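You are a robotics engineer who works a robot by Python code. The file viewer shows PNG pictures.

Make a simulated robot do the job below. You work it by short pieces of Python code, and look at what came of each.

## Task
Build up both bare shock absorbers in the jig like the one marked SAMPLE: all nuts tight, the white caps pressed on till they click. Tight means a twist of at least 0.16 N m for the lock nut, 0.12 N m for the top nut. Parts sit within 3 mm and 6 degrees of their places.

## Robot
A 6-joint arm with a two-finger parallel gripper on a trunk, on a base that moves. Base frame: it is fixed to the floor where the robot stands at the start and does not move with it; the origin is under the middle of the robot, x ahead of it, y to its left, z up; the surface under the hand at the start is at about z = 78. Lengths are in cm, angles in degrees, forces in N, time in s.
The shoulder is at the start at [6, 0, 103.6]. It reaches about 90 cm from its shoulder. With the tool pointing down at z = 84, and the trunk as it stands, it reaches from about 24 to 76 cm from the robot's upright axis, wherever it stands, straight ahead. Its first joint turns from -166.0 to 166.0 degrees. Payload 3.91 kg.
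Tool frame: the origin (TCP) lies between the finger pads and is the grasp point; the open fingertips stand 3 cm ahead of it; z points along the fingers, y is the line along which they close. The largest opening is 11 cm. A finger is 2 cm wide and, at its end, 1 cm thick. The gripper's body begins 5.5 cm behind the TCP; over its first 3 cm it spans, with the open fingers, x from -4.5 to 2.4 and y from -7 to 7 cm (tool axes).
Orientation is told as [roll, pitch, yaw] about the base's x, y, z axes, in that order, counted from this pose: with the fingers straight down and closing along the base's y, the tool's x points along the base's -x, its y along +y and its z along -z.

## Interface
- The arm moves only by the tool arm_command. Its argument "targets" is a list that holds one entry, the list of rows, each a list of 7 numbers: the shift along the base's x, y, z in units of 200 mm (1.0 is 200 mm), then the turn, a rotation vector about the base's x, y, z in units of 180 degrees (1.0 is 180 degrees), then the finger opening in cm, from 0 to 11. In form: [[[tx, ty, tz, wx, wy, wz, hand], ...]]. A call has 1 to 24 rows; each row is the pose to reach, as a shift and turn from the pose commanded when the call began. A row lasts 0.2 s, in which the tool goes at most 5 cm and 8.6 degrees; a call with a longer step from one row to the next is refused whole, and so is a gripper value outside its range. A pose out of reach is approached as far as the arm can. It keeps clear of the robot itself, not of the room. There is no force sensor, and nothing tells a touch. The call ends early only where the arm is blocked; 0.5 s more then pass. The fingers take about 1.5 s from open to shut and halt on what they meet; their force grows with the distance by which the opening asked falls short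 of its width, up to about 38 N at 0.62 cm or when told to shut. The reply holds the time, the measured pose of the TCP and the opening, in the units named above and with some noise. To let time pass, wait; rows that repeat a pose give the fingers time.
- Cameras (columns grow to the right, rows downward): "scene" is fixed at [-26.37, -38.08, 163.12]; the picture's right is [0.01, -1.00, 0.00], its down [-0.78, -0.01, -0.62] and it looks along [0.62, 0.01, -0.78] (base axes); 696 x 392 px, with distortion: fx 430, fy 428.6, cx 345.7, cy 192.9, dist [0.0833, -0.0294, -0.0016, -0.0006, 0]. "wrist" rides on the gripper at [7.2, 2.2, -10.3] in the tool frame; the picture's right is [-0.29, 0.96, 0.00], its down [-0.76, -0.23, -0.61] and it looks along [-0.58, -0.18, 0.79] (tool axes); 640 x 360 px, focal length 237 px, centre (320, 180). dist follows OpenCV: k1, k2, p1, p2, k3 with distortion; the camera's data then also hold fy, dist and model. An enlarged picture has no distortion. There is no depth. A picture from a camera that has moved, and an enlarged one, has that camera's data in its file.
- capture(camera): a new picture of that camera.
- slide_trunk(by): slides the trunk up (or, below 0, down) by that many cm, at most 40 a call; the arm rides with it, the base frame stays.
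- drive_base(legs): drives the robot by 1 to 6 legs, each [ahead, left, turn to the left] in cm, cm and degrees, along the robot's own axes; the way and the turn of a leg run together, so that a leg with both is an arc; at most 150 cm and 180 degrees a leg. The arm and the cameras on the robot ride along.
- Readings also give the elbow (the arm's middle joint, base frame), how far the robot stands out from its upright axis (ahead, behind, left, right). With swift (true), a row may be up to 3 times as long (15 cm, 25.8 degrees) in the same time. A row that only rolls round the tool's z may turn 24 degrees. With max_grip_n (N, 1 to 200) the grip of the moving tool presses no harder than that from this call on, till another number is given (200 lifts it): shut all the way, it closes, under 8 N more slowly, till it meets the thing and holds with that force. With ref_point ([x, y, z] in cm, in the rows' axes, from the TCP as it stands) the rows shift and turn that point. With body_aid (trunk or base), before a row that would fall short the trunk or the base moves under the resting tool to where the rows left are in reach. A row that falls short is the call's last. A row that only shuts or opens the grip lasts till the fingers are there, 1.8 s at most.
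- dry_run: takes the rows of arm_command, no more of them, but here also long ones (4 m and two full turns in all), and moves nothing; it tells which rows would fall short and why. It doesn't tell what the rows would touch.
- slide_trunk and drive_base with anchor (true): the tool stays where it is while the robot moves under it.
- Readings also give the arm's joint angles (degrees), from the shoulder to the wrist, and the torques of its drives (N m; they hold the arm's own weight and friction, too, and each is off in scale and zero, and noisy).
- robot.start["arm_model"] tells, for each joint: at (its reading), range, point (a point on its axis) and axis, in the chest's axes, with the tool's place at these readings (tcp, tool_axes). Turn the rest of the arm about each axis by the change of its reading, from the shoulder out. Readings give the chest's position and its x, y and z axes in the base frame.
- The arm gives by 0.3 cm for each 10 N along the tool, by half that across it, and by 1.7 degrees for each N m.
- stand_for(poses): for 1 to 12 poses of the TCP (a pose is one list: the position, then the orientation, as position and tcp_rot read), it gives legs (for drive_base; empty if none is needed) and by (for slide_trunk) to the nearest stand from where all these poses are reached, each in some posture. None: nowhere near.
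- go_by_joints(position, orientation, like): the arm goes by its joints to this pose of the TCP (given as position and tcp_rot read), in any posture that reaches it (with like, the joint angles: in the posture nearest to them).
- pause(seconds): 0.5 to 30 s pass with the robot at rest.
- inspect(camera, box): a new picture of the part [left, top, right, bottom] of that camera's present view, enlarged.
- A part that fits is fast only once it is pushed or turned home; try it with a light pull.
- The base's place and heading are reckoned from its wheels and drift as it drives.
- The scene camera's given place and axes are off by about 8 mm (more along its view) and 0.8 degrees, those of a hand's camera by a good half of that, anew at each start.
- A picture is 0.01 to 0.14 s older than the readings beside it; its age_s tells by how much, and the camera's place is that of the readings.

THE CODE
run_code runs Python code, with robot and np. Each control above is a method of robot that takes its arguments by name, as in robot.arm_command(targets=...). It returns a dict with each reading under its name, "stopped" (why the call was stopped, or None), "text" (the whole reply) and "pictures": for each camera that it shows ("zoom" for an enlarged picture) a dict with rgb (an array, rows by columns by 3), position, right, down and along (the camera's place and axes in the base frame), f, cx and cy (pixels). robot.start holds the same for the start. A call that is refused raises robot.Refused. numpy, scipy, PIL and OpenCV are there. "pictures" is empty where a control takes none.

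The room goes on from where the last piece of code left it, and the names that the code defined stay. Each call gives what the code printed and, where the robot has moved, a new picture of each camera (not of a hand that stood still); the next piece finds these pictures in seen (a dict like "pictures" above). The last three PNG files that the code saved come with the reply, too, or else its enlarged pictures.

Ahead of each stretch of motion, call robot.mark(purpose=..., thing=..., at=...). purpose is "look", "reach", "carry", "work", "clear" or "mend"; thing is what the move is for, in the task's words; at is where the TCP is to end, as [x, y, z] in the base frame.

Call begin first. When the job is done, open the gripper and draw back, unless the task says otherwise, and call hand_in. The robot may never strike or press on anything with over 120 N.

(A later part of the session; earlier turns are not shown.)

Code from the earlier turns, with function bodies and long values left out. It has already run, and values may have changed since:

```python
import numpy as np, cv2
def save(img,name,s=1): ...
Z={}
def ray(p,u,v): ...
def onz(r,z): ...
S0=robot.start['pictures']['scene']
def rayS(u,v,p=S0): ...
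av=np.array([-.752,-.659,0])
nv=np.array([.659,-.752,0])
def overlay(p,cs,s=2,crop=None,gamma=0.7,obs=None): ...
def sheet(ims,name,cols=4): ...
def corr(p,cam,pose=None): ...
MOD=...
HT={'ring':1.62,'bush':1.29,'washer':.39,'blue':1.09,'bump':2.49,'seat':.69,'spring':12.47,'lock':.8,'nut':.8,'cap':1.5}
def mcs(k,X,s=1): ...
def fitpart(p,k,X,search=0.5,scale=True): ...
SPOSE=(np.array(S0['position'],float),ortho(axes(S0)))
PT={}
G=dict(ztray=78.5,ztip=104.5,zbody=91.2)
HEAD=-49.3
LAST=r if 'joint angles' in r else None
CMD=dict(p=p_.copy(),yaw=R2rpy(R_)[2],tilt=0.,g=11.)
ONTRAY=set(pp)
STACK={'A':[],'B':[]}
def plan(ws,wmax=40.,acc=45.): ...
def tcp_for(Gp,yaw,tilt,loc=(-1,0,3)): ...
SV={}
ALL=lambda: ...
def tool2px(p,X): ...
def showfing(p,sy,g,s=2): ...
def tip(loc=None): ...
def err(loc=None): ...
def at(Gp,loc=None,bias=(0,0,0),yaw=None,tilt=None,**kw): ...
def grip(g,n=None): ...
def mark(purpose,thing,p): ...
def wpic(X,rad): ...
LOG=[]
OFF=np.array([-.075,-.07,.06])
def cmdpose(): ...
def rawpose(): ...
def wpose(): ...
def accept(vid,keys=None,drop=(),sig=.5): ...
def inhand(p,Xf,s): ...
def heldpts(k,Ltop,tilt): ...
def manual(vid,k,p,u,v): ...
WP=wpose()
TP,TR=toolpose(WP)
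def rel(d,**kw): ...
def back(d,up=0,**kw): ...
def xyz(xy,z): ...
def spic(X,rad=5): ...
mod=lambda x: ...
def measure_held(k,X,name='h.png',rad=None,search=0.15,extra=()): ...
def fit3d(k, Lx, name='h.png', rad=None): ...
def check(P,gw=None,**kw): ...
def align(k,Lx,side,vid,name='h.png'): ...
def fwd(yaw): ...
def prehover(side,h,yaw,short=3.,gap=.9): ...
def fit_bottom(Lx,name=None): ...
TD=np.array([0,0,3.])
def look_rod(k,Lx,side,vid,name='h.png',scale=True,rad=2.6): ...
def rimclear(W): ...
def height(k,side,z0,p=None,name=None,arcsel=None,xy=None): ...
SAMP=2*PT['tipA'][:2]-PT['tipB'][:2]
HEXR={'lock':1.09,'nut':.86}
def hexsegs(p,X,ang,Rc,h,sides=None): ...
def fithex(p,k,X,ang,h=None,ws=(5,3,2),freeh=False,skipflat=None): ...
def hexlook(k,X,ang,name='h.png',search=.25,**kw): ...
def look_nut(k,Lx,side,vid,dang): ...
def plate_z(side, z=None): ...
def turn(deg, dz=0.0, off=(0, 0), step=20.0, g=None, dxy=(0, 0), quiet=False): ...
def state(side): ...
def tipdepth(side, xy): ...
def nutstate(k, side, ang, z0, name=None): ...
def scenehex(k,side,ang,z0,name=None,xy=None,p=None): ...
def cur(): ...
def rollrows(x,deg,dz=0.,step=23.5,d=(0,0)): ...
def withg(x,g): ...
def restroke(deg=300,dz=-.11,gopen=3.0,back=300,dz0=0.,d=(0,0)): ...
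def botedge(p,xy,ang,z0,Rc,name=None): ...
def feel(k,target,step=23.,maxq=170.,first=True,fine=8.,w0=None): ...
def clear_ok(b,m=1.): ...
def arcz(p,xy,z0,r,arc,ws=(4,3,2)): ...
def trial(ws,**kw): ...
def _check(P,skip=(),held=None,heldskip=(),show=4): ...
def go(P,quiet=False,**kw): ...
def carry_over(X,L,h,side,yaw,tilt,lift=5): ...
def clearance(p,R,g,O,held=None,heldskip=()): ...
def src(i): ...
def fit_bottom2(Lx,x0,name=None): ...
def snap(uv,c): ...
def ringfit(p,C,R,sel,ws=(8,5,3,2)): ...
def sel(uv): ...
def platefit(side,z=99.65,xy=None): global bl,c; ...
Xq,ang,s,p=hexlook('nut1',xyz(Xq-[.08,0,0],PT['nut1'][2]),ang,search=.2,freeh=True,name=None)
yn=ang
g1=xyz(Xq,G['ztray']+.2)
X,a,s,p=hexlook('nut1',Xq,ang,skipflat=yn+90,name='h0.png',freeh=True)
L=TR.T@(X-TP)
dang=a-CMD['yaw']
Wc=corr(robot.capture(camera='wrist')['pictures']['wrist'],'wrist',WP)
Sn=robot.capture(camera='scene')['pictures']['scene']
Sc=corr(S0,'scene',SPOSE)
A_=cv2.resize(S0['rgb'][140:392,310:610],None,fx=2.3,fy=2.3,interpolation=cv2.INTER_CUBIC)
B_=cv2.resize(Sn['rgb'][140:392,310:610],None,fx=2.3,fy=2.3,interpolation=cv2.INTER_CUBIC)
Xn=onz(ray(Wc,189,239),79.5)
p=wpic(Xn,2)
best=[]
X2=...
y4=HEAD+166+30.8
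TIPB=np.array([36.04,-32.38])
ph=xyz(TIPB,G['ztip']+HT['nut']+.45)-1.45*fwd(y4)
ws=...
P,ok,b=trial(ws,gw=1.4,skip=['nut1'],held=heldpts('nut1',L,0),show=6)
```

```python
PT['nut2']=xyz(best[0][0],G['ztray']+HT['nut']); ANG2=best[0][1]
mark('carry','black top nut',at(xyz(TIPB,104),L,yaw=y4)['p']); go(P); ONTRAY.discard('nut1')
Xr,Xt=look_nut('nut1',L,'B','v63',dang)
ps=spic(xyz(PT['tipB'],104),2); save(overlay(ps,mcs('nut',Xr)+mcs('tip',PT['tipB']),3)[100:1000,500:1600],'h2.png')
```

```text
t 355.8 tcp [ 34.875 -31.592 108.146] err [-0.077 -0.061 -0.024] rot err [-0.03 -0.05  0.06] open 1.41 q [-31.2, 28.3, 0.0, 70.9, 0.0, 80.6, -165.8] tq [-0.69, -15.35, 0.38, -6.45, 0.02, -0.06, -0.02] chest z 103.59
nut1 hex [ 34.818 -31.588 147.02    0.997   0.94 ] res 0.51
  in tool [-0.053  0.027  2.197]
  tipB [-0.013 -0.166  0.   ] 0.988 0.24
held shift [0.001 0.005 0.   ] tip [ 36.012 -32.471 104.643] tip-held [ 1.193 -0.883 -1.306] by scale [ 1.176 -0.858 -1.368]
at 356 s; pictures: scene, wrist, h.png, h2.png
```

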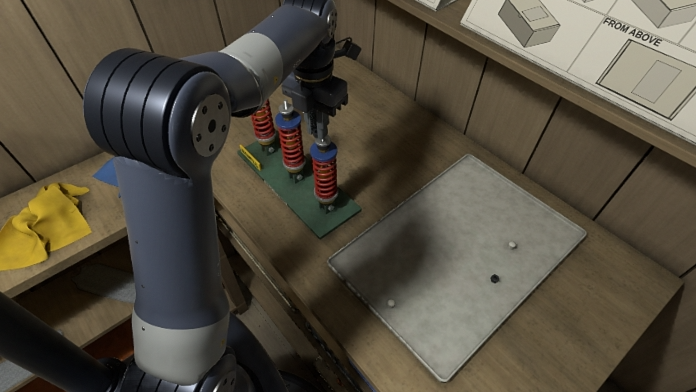

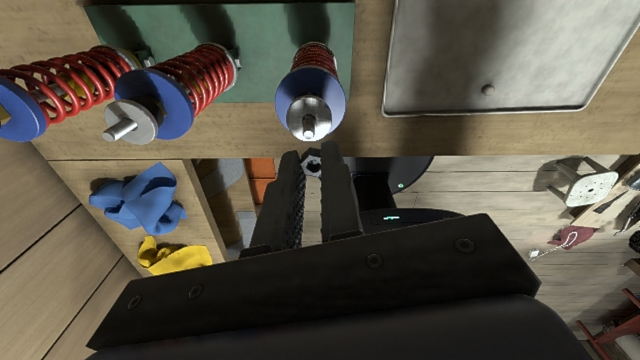

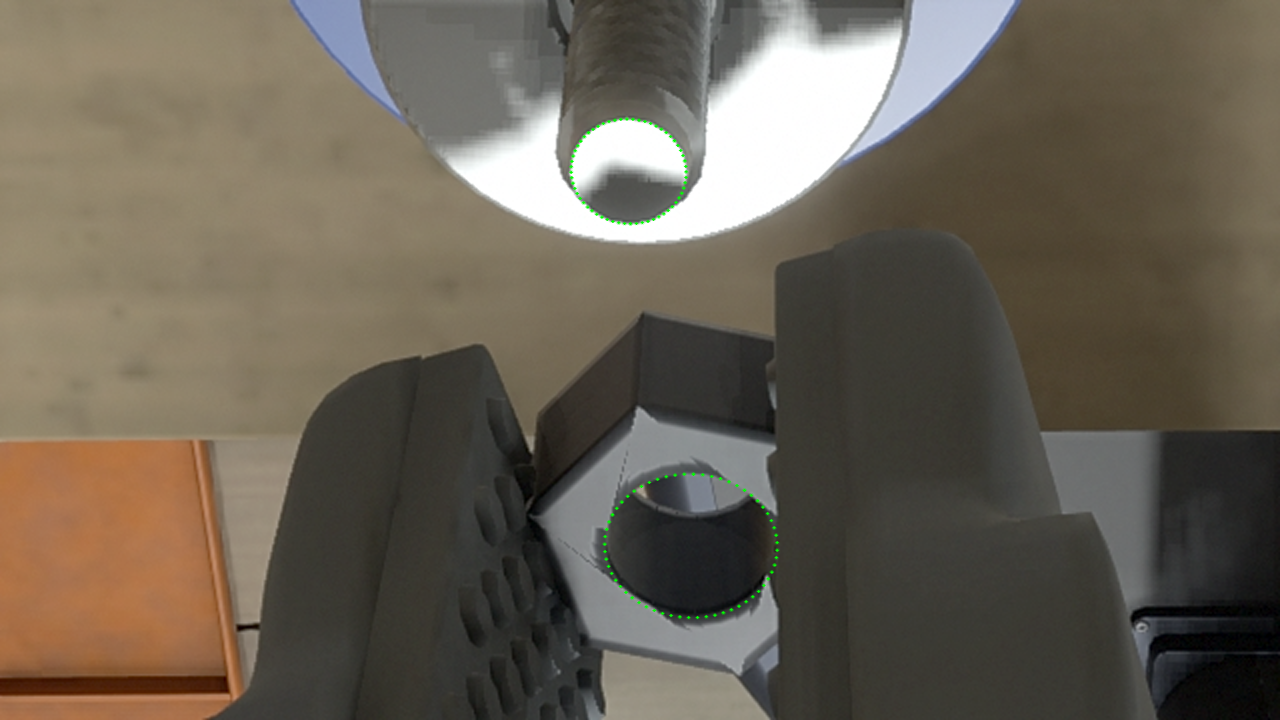

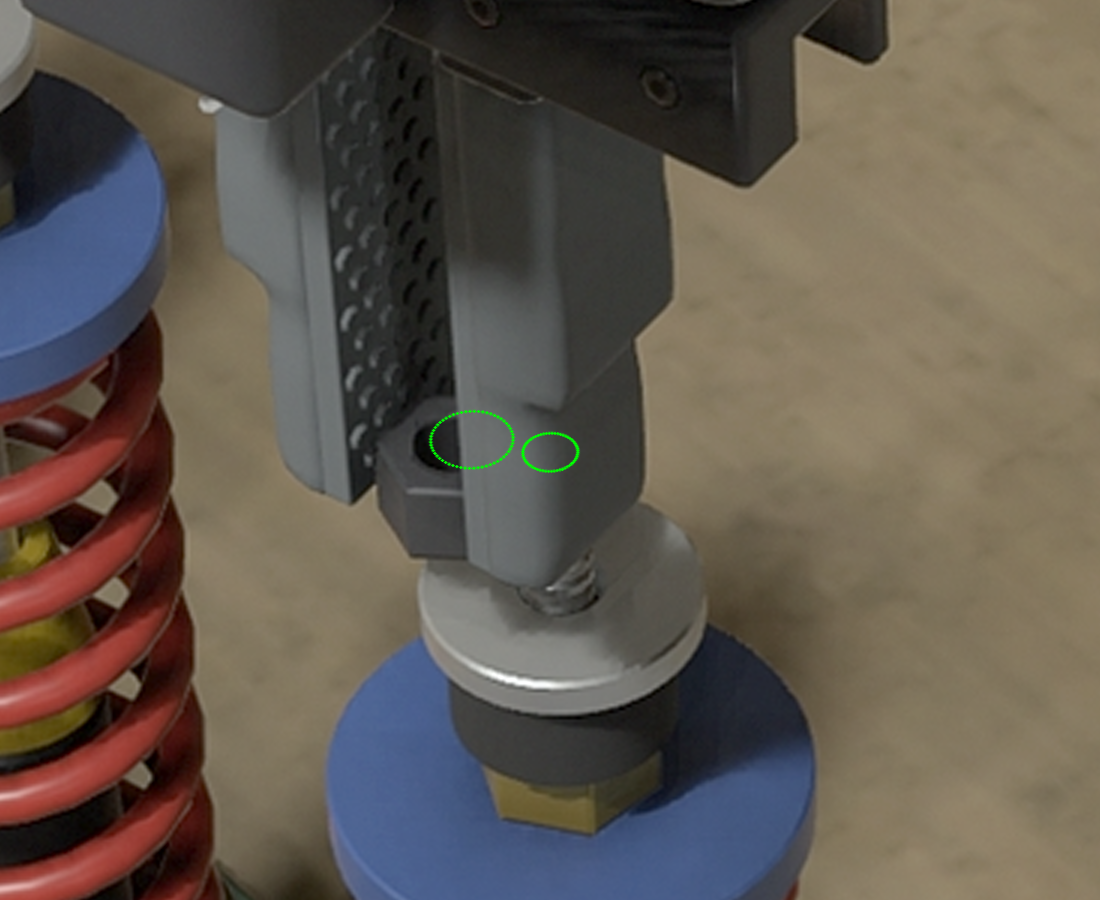

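```python
d=np.array([1.21,-.87])
go(plan([rel([*d,-.15],v=5,blend=.12),rel([*d,-.85],v=1.3)])); print(LOG[-1][4])
Xr,a,s,p=hexlook('nut1',tip(L),CMD['yaw']+dang,search=.1,skipflat=CMD['yaw']+90)
ps=spic(xyz(PT['tipB'],104),2); save(overlay(ps,[],3)[100:1000,500:1600],'h2.png')
p=wpic(xyz(TIPB,102.45),2); Xw,s,res=fitpart(p,'washer',xyz(TIPB,102.45),search=.2); print(Xw,s,res,'in tool',TR.T@(Xw-TP)); save(overlay(p,mcs('washer',Xw,s),2),'h1.png')
```

```text
t 357.1 tcp [ 36.151 -32.462 107.388] err [-0.011 -0.06   0.068] rot err [-0.04 -0.11 -0.04] open 1.41 q [-30.5, 30.8, 0.0, 68.5, 0.0, 80.5, -166.3] tq [-0.96, -16.01, 0.4, -6.34, -0.02, -0.06, 0.03] chest z 103.59
[ 0.041 -0.052  0.075]
nut1 hex [ 36.104 -32.457 148.417   1.001   0.94 ] res 0.45
  in tool [-0.047  0.022  2.197]
[ 36.076 -32.339 102.45 ] 0.9975022309729861 0.21559733656780244 in tool [-0.14  -0.061  4.938]
at 357 s; pictures: scene, wrist, h.png, h2.png, h1.png
```

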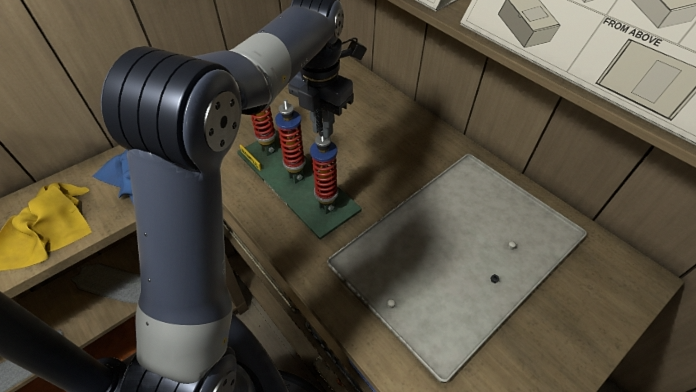

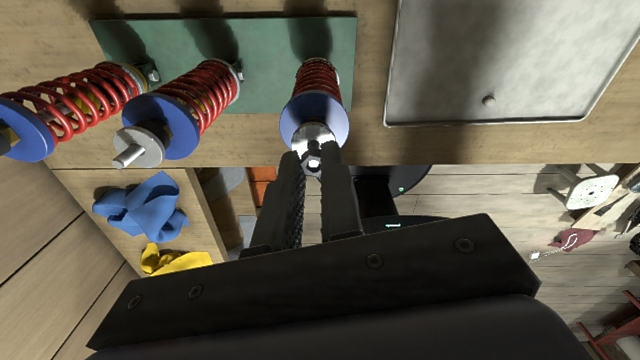

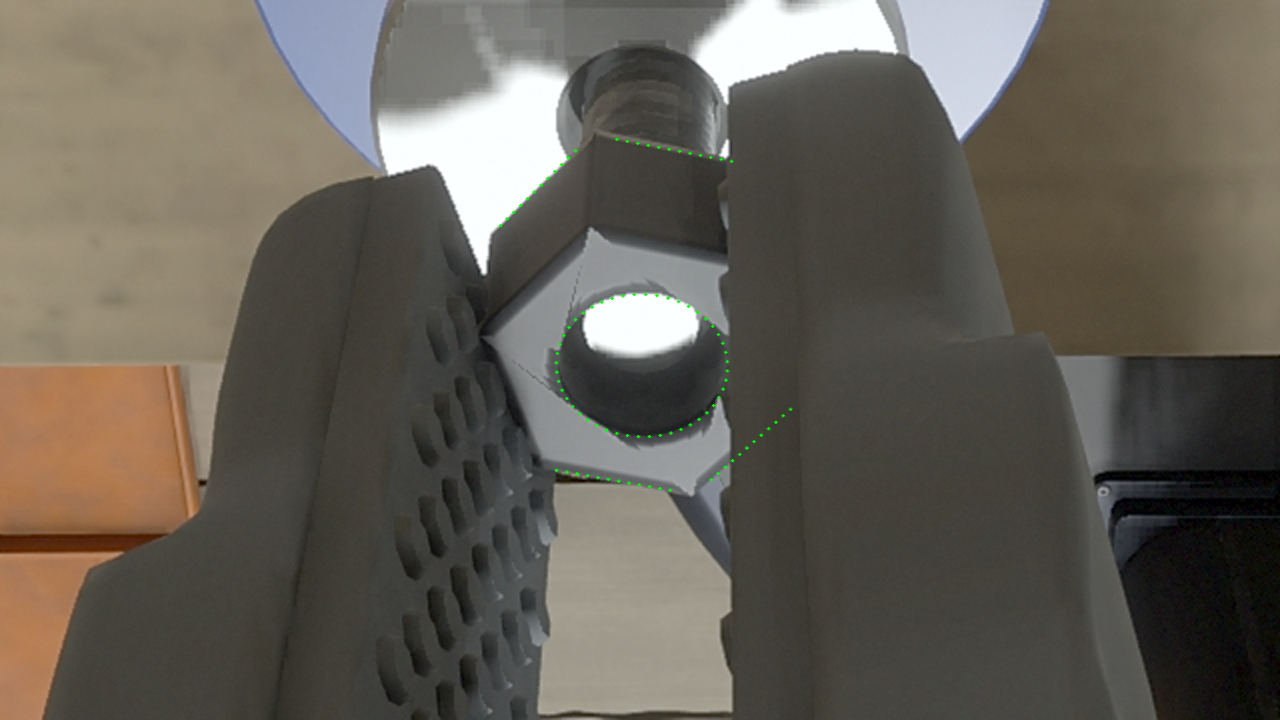

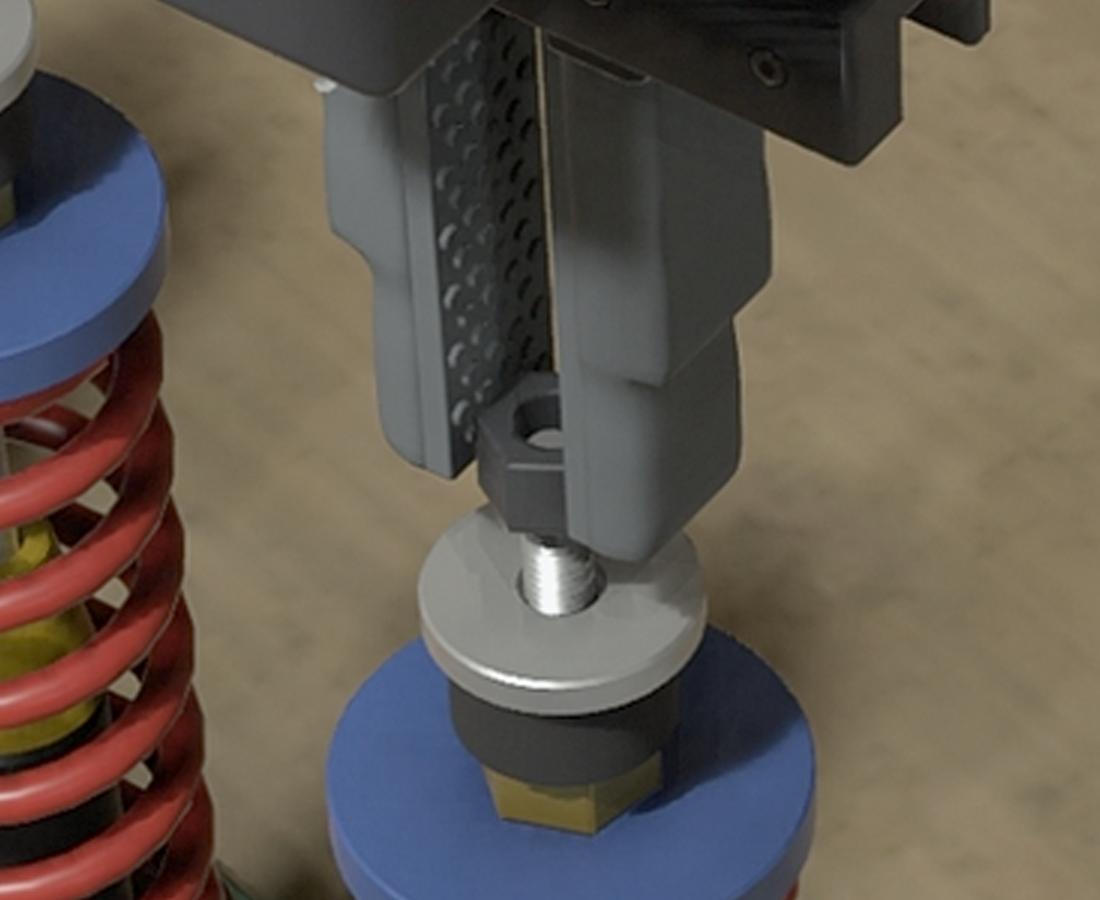

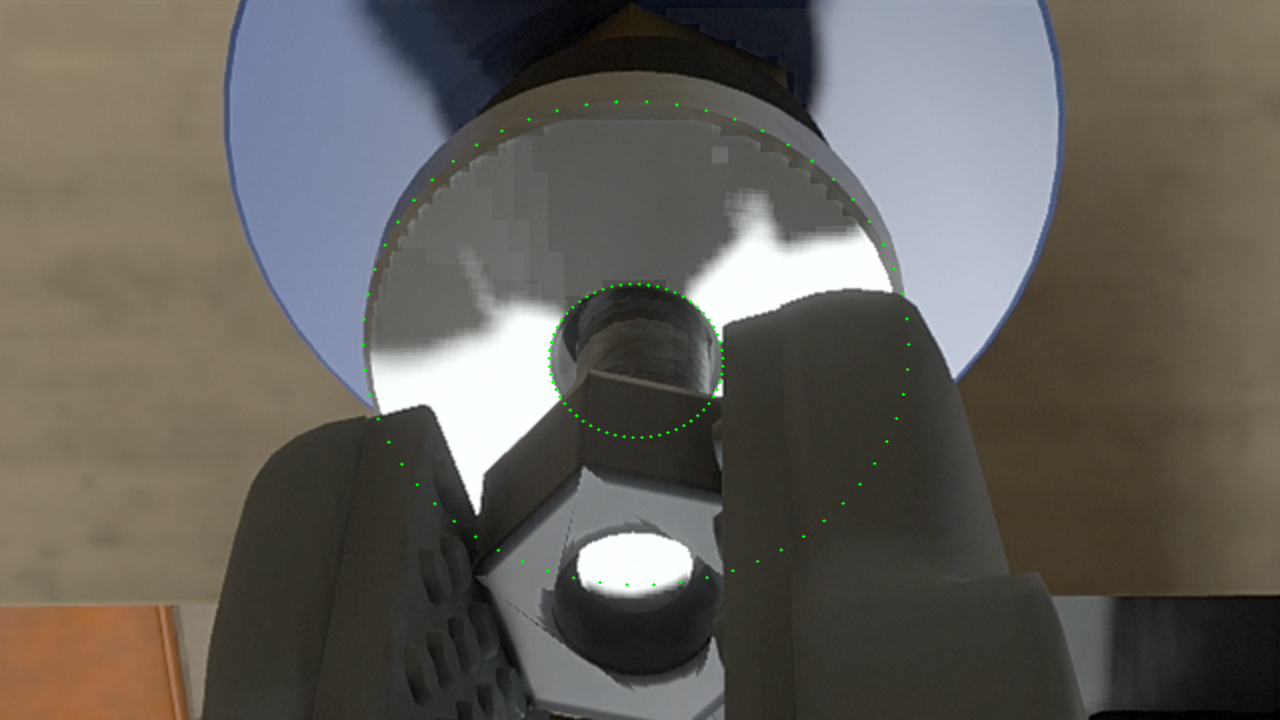

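```python
mark('work','black top nut',CMD['p']-[0,0,1.8])
t0=-16.0
for dz in (-.55,-.45,-.35,-.3):
    r=go(plan([rel([0,0,dz],v=2)]),quiet=True); print('nut top cmd',round(CMD['p'][2]+OFF[2]-L[2],2),'lag',LOG[-1][4].round(2),r['joint torques'])
    if r['joint torques'][1]>t0+1.6: break
tipdepth('B',L[:2])
Xr,a,s,p=hexlook('nut1',tip(L),CMD['yaw']+dang,search=.1,skipflat=CMD['yaw']+90)
ps=spic(xyz(PT['tipB'],104),2); save(overlay(ps,[],3)[100:1000,500:1600],'h2.png')
```

```text
nut top cmd 104.63 lag [-0.06  0.07  0.08] [-0.58, -15.37, 0.33, -6.46, -0.02, -0.03, -0.02]
nut top cmd 104.18 lag [-0.09 -0.06  0.06] [0.2, -14.58, 0.5, -6.46, -0.29, 0.04, -0.01]
nut top cmd 103.83 lag [-0.1  -0.06  0.41] [-0.45, -12.21, 0.44, -4.52, -0.05, -0.21, -0.02]
  tipB [-0.053 -0.099  0.   ] 1.003 0.18
  tip in tool [-0.048  0.024  1.631] -> TCP z 106.274 cmd z 106.03
nut1 hex [ 36.021 -32.467 147.121   0.998   0.94 ] res 0.38
  in tool [-0.045  0.025  2.197]
at 359 s; pictures: scene, wrist, h.png, h2.png
```

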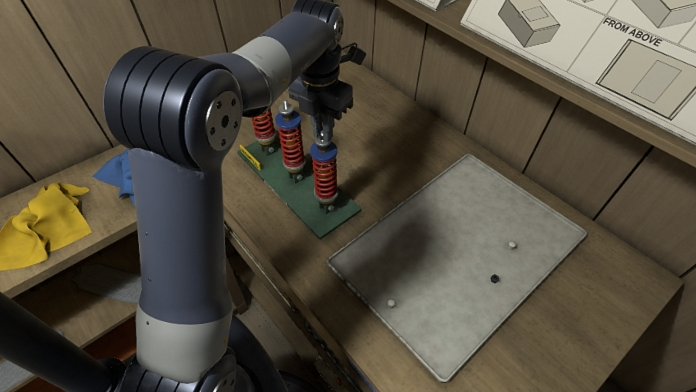

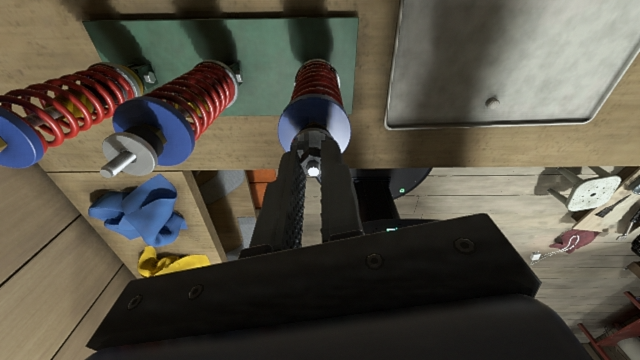

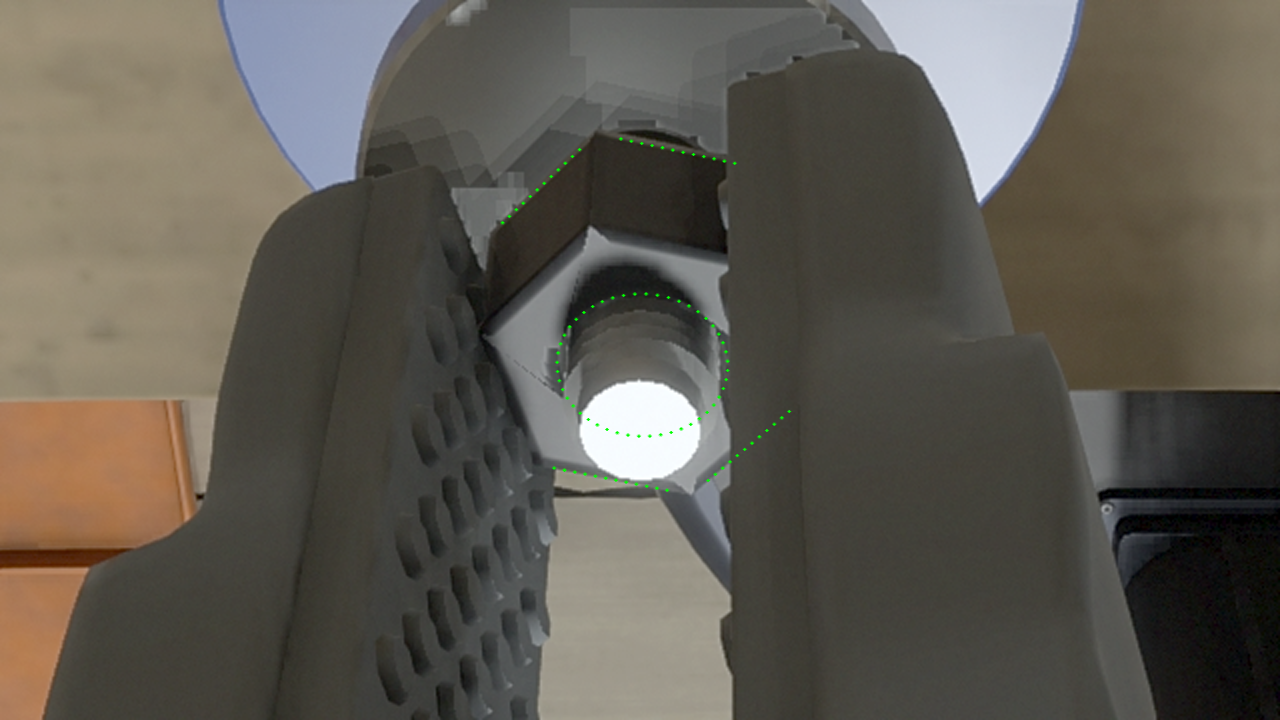

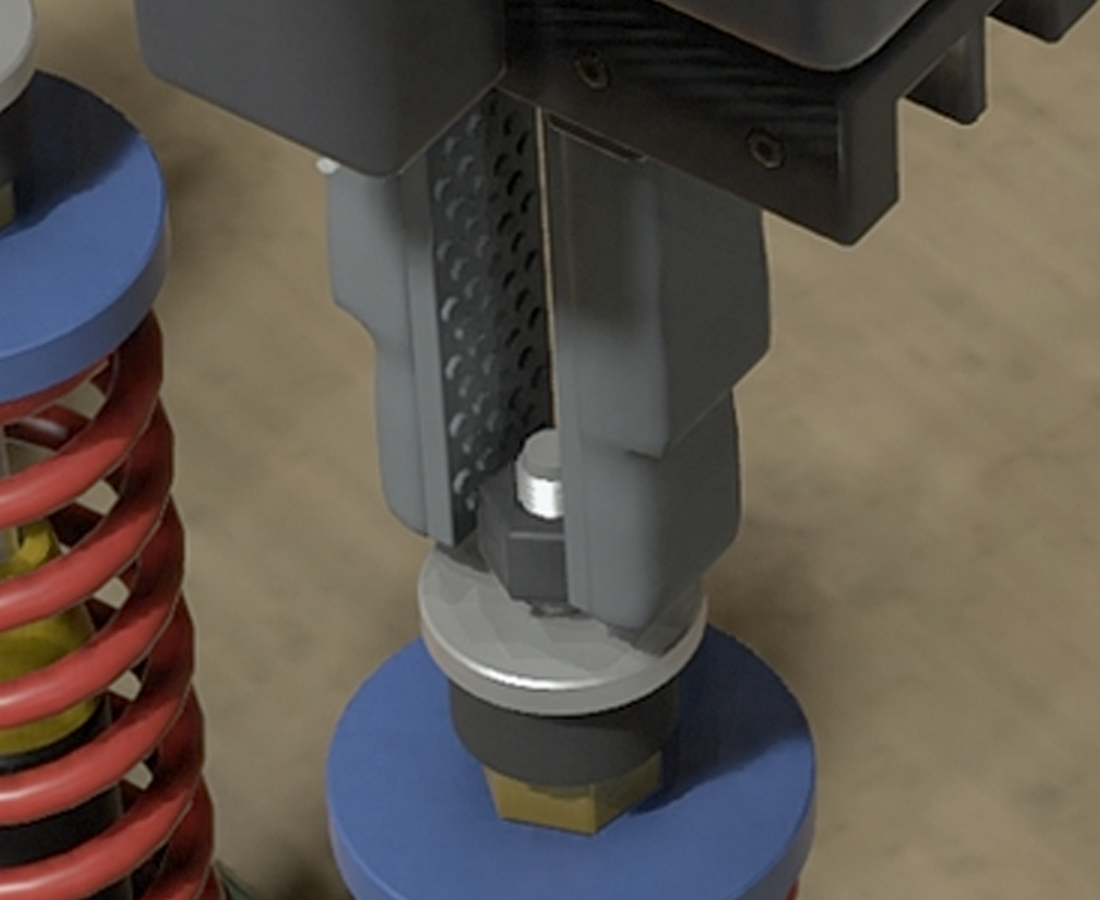

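```python
z_a=tipdepth('B',L[:2])
go(np.array(rollrows(cur(),330,dz=-.02))); z_b=tipdepth('B',L[:2]); print('sank',z_a-z_b)
zn=scenehex('nut1','B',CMD['yaw']+dang,103.95,'h0.png')
```

```text
tipB [-0.053 -0.099  0.   ] 1.002 0.17
  tip in tool [-0.048  0.024  1.631] -> TCP z 106.274 cmd z 106.03
t 362.7 tcp [ 36.113 -32.443 106.156] err [-0.049 -0.041  0.205] rot err [ 0.03 -0.04 -0.12] open 1.41 q [-30.5, 31.4, 0.0, 69.7, 0.2, 78.8, 163.8] tq [0.32, -13.0, 0.44, -4.57, -0.64, 0.35, -0.02] chest z 103.59
  tipB [ 0.034 -0.153  0.   ] 0.994 0.25
  tip in tool [-0.047  0.02   1.502] -> TCP z 106.145 cmd z 106.01
sank 0.1291885228087839
  scene: nut top z [ 103.936    0.024 -182.825]
at 363 s; pictures: scene, wrist, h0.png
```

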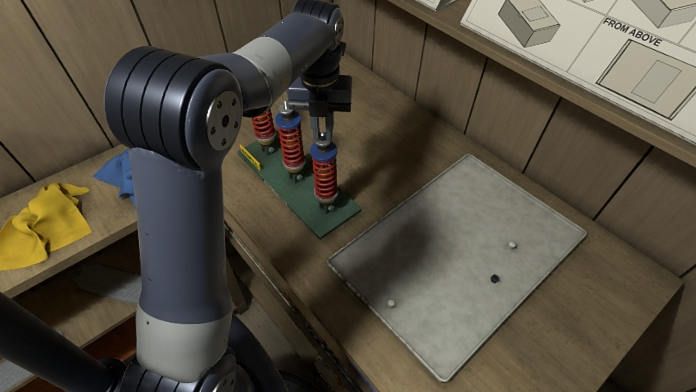

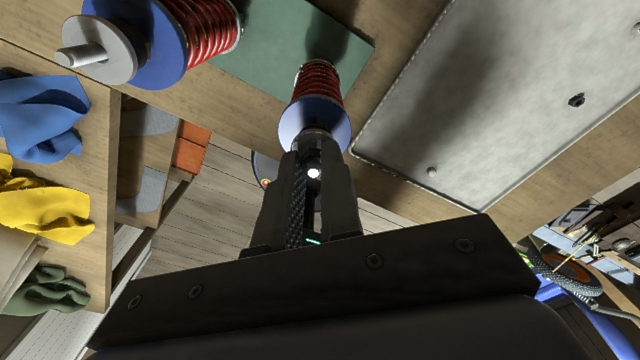

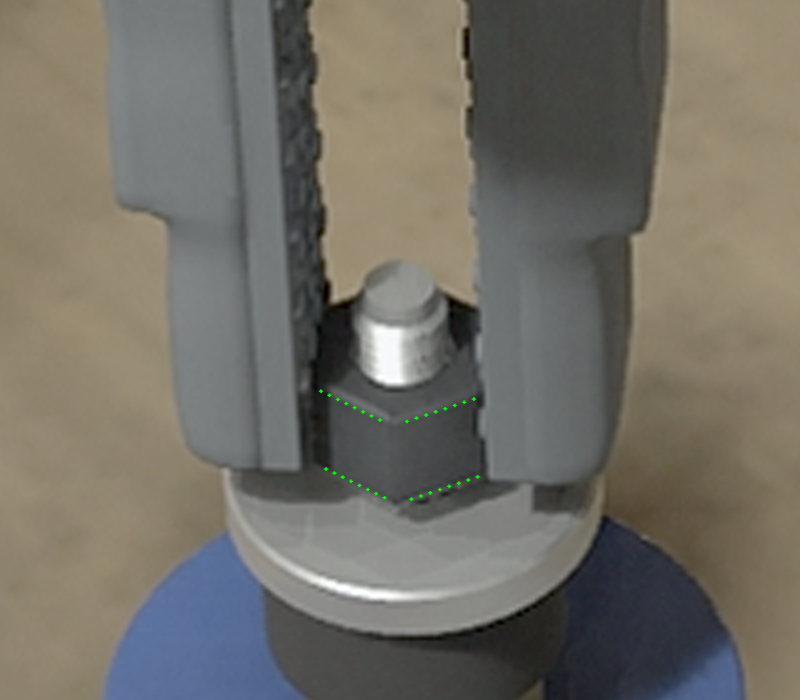

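```python
for i in range(2):
    r=restroke(gopen=2.6,d=(0,0),dz0=.24 if i==0 else 0.); zn=scenehex('nut1','B',CMD['yaw']+dang,zn-.105,'h0.png'); tipdepth('B',(0,0))
    if abs(r['joint torques'][6])>.12 or r['opening']>1.5: break
pb=spic(xyz(PT['tipB'],102.5),2); print('washer B',arcz(pb,PT['tipB'][:2],102.1,1.6,(-40,40)))
pS=spic(xyz(SAMP,102.5),2)
save(overlay(pS,[((*SAMP,102.55),1.6,'full'),((*SAMP,103.5),.8,'near')],3,gamma=.55)[100:1000,500:1600],'h2.png')
```

```text
t 370.1 tcp [ 36.095 -32.394 106.184] err [-0.067  0.008  0.103] rot err [0.12 0.04 0.1 ] open 1.38 q [-30.5, 31.4, 0.0, 69.8, 0.3, 78.8, 163.5] tq [0.95, -15.78, 0.38, -6.64, -0.58, 0.27, 0.01] chest z 103.59
  scene: nut top z [ 103.838    0.03  -182.585]
  tipB [-0.074 -0.063  0.   ] 1.007 0.22
  tip in tool [-0.01   0.03   1.345] -> TCP z 105.988 cmd z 106.14
t 377.1 tcp [ 36.093 -32.353 106.041] err [-0.069  0.048  0.071] rot err [ 0.16 -0.01 -0.13] open 1.4 q [-30.5, 31.4, 0.0, 70.0, 0.3, 78.5, 163.9] tq [-1.07, -15.03, 0.42, -5.86, -0.09, -0.22, 0.01] chest z 103.59
  scene: nut top z [ 103.729    0.025 -182.699]
  tipB [-0.004 -0.032  0.   ] 1.001 0.22
  tip in tool [-0.005  0.014  1.299] -> TCP z 105.942 cmd z 106.03
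washer B 102.203
at 377 s; pictures: scene, wrist, h0.png, h2.png
```

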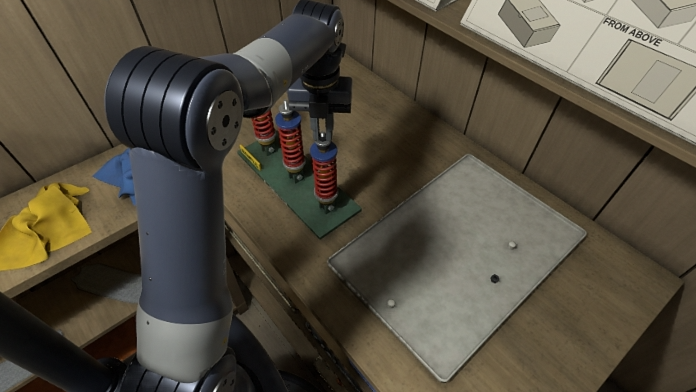

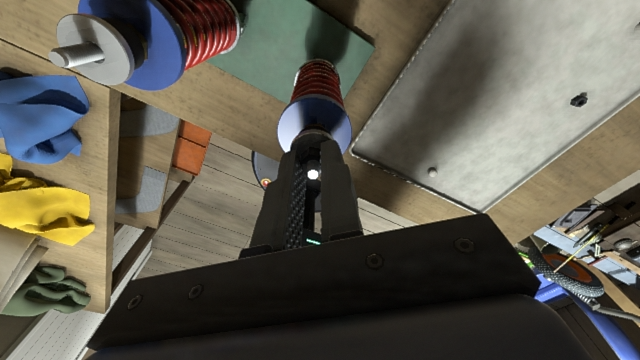

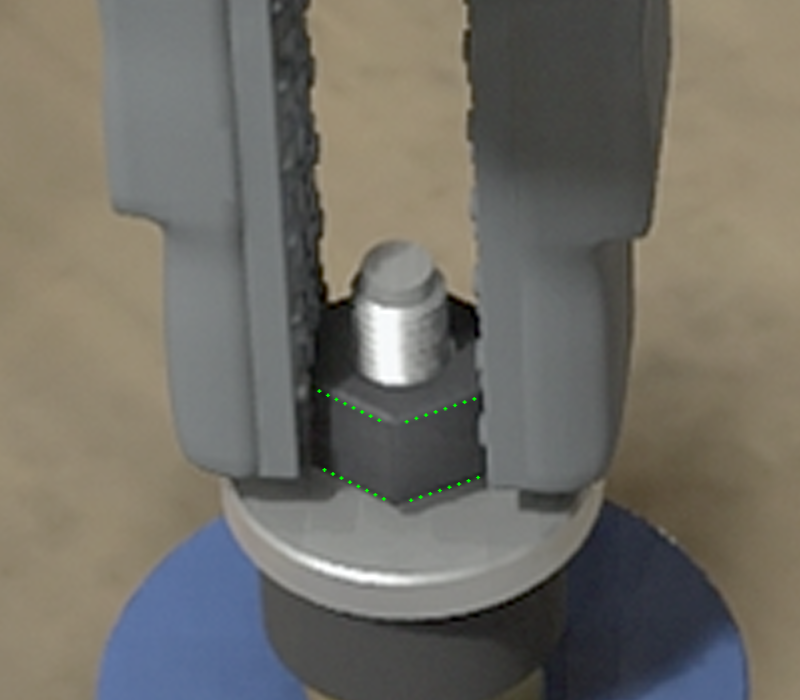

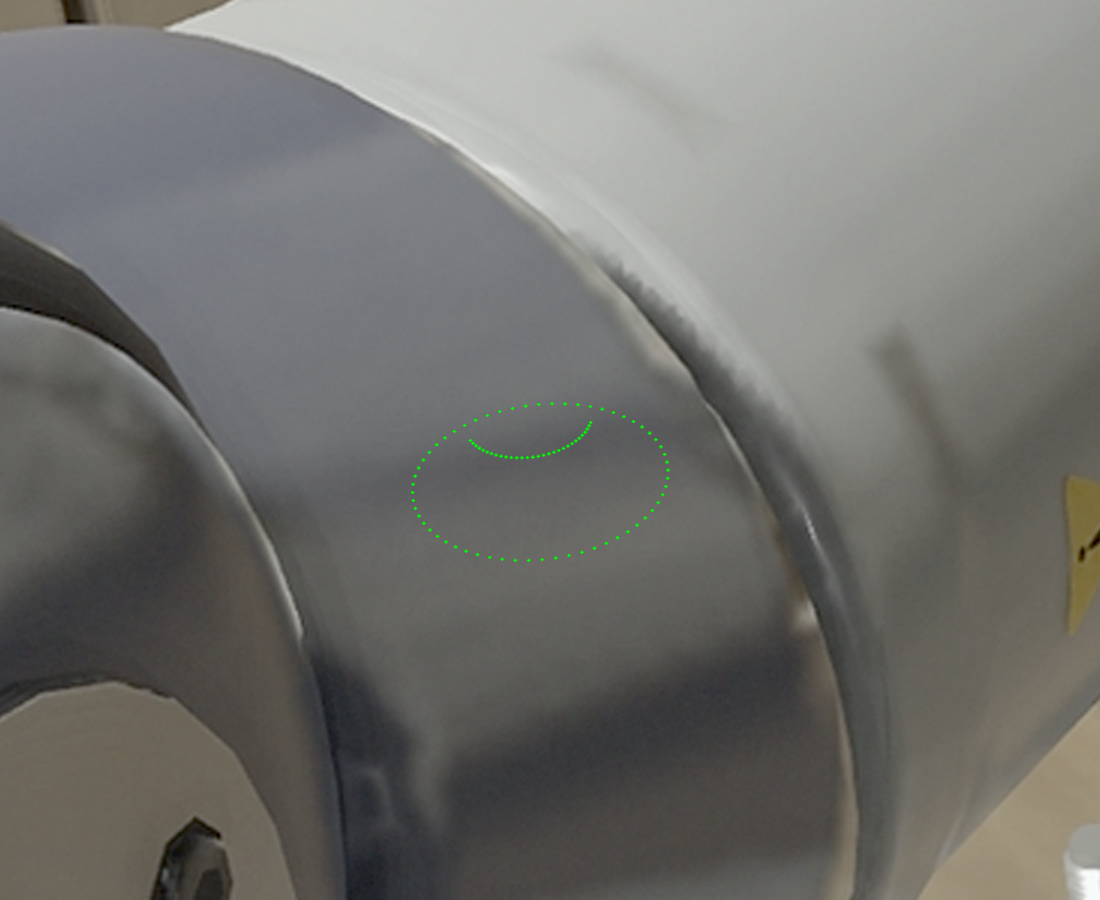

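```python
r=restroke(gopen=2.6,dz0=.03); zn=scenehex('nut1','B',CMD['yaw']+dang,zn-.105,'h0.png'); tipdepth('B',(0,0))
if abs(r['joint torques'][6])<.1 and r['opening']<1.5:
    r=restroke(deg=141,dz=-.05,gopen=2.6,dz0=.05)
    done=abs(r['joint torques'][6])>.2 or feel('nut1',.21,w0=1.41,first=False)
    print(done); zn=scenehex('nut1','B',CMD['yaw']+dang,zn-.09,'h1.png'); tipdepth('B',(0,0))
    p=wpic(xyz(TIPB,103.5),1.5); save(overlay(p,[],2),'h.png')
```

```text
t 384.2 tcp [ 36.134 -32.45  105.947] err [-0.028 -0.048  0.057] rot err [0.05 0.09 0.  ] open 1.4 q [-30.6, 31.6, 0.0, 69.8, 0.1, 78.7, 163.7] tq [0.59, -14.61, 0.37, -6.52, -0.3, -0.3, 0.0] chest z 103.59
  scene: nut top z [ 103.62     0.028 -182.652]
  tipB [ 0.064 -0.15   0.   ] 0.995 0.24
  tip in tool [-0.007  0.02   1.252] -> TCP z 105.895 cmd z 105.95
t 390.0 tcp [ 36.065 -32.39  106.016] err [-0.097  0.011  0.126] rot err [ 0.04  0.13 -0.17] open 1.43 q [-30.6, 31.6, 0.0, 70.0, 0.1, 78.7, 5.0] tq [0.33, -15.94, 0.44, -7.67, -0.31, -0.79, 0.04] chest z 103.59
  j7 27.8 torque 0.02 open 1.43 lag -0.1
  j7 50.8 torque 0.0 open 1.43 lag -0.1
  j7 73.5 torque 0.1 open 1.43 lag 0.2
  j7 96.3 torque 0.33 open 1.44 lag 0.6
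True
  scene: nut top z [ 103.593    0.027 -115.675]
  tipB [ 0.027 -0.111  0.   ] 0.986 0.23
  tip in tool [ 0.   -0.    1.23] -> TCP z 105.873 cmd z 105.92
at 392 s; pictures: scene, wrist, h0.png, h1.png, h.png
```

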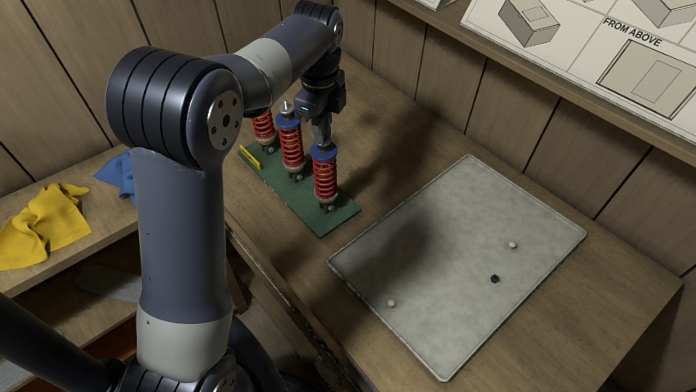

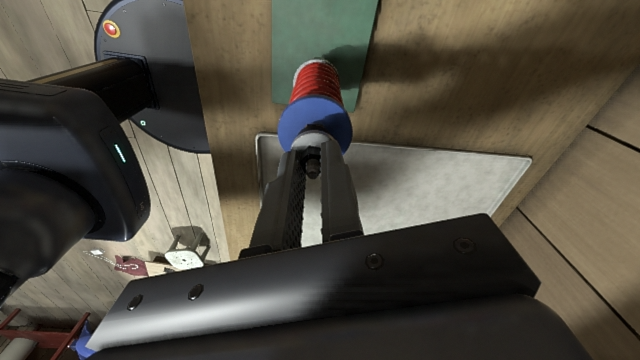

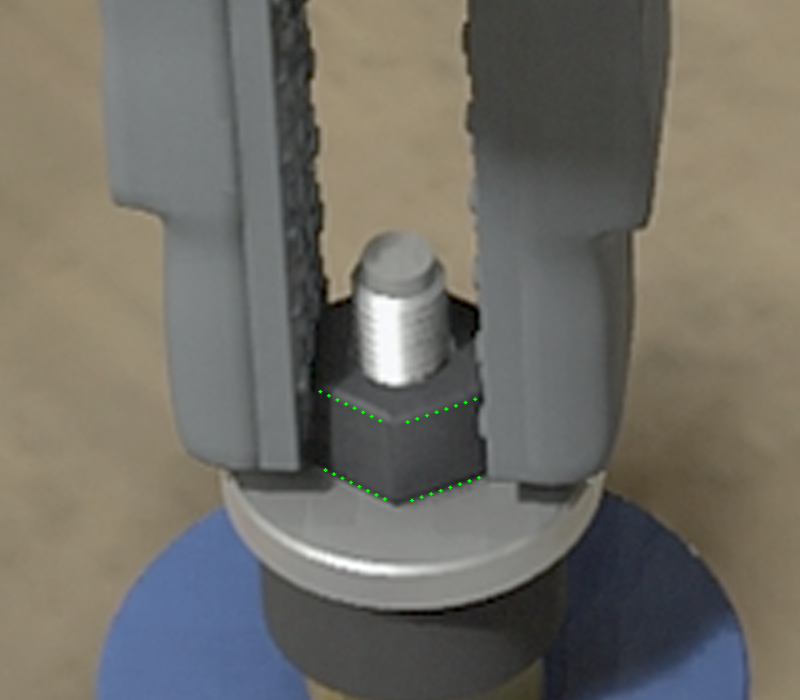

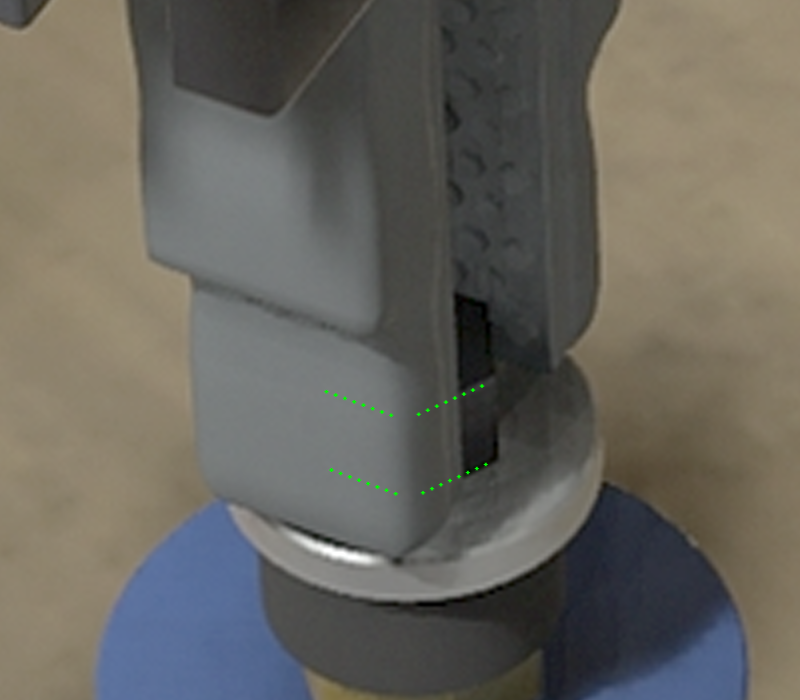

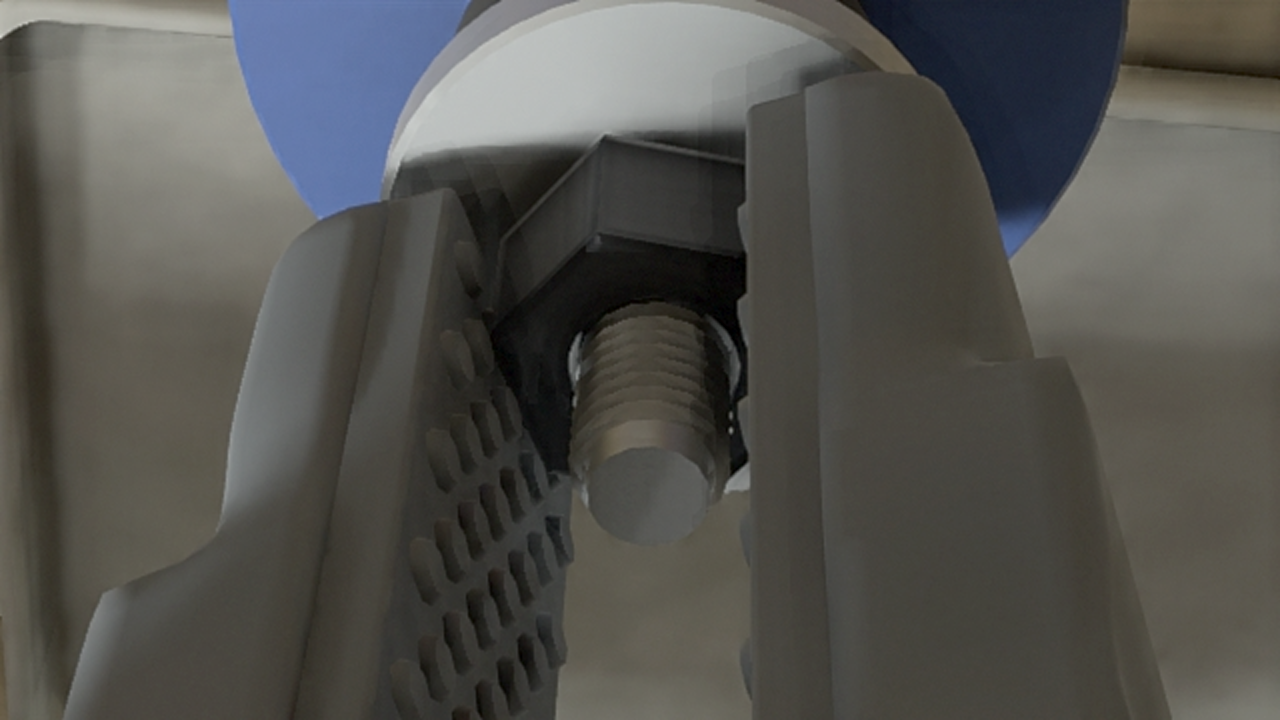

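```python
mark('clear','black top nut',CMD['p']+[0,0,4]); grip(2.8); STACK['B']=[(2.8,99.72),(1.6,102.5),(.87,103.55)]
y0=CMD['yaw']; yn=ANG2; g1=xyz(PT['nut2'],G['ztray']+.2)
ws=[rel([0,0,4.2],blend=2),at(xyz(PT['tipB']+6*nv+6*av,106),TD,yaw=y0+25,blend=5),at(g1+[1.5,3,9],TD,yaw=yn-16,g=2.9,blend=7),at(g1+[0,0,2.0],TD,yaw=yn,bias=OFF,v=14)]
P,ok,b=trial(ws,show=6)
if ok and clear_ok(b,.3):
    mark('reach','black top nut',g1+[0,0,3]); go(P)
    Xq,ang,s,p=hexlook('nut2',PT['nut2'],ANG2,search=.35,freeh=True)
    Z['cap2w']=wpic(xyz([26.7,-74.7],79.4),2); save(overlay(Z['cap2w'],[],2),'h1.png')
    Z['AB3']=spic(xyz(PT['tipA'],102),2.2); save(overlay(Z['AB3'],[],2),'h2.png')
```

```text
t 392.9 tcp [ 36.158 -32.5   105.892] err [-0.004 -0.098  0.034] rot err [-0.05  0.01 -0.03] open 2.8 q [-30.6, 31.5, 0.0, 70.0, 0.0, 78.4, 96.8] tq [-0.73, -16.04, 0.37, -6.22, -0.06, -0.05, 0.03] chest z 103.59
19 rows; ik ok True q end [ 12.  64.   0.  54.  -0.  62. -63.] min j4 54.0 min j6 62.0 j7 -63.0 97.0 max dq 11.0
  clear: [('fing/stackB', 0.4), ('fing/rodB', 0.7), ('fing/nut2', 1.3), ('fing/tray', 2.1), ('wrist/shelf', 3.9), ('fing/rim', 4.5)]
t 397.8 tcp [ 18.429 -69.118  83.709] err [-0.055 -0.103  0.012] rot err [-0.01  0.   -0.01] open 2.8 q [11.9, 63.4, 0.0, 54.2, 0.0, 62.3, -63.4] tq [-0.33, -22.57, 0.37, -5.37, -0.02, -0.01, -0.03] chest z 103.58
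nut2 hex [ 18.288 -69.298   2.075   0.996   0.945] res 0.2
  in tool [ 0.147 -0.174  4.212]
at 398 s; pictures: scene, wrist, h.png, h1.png, h2.png
```

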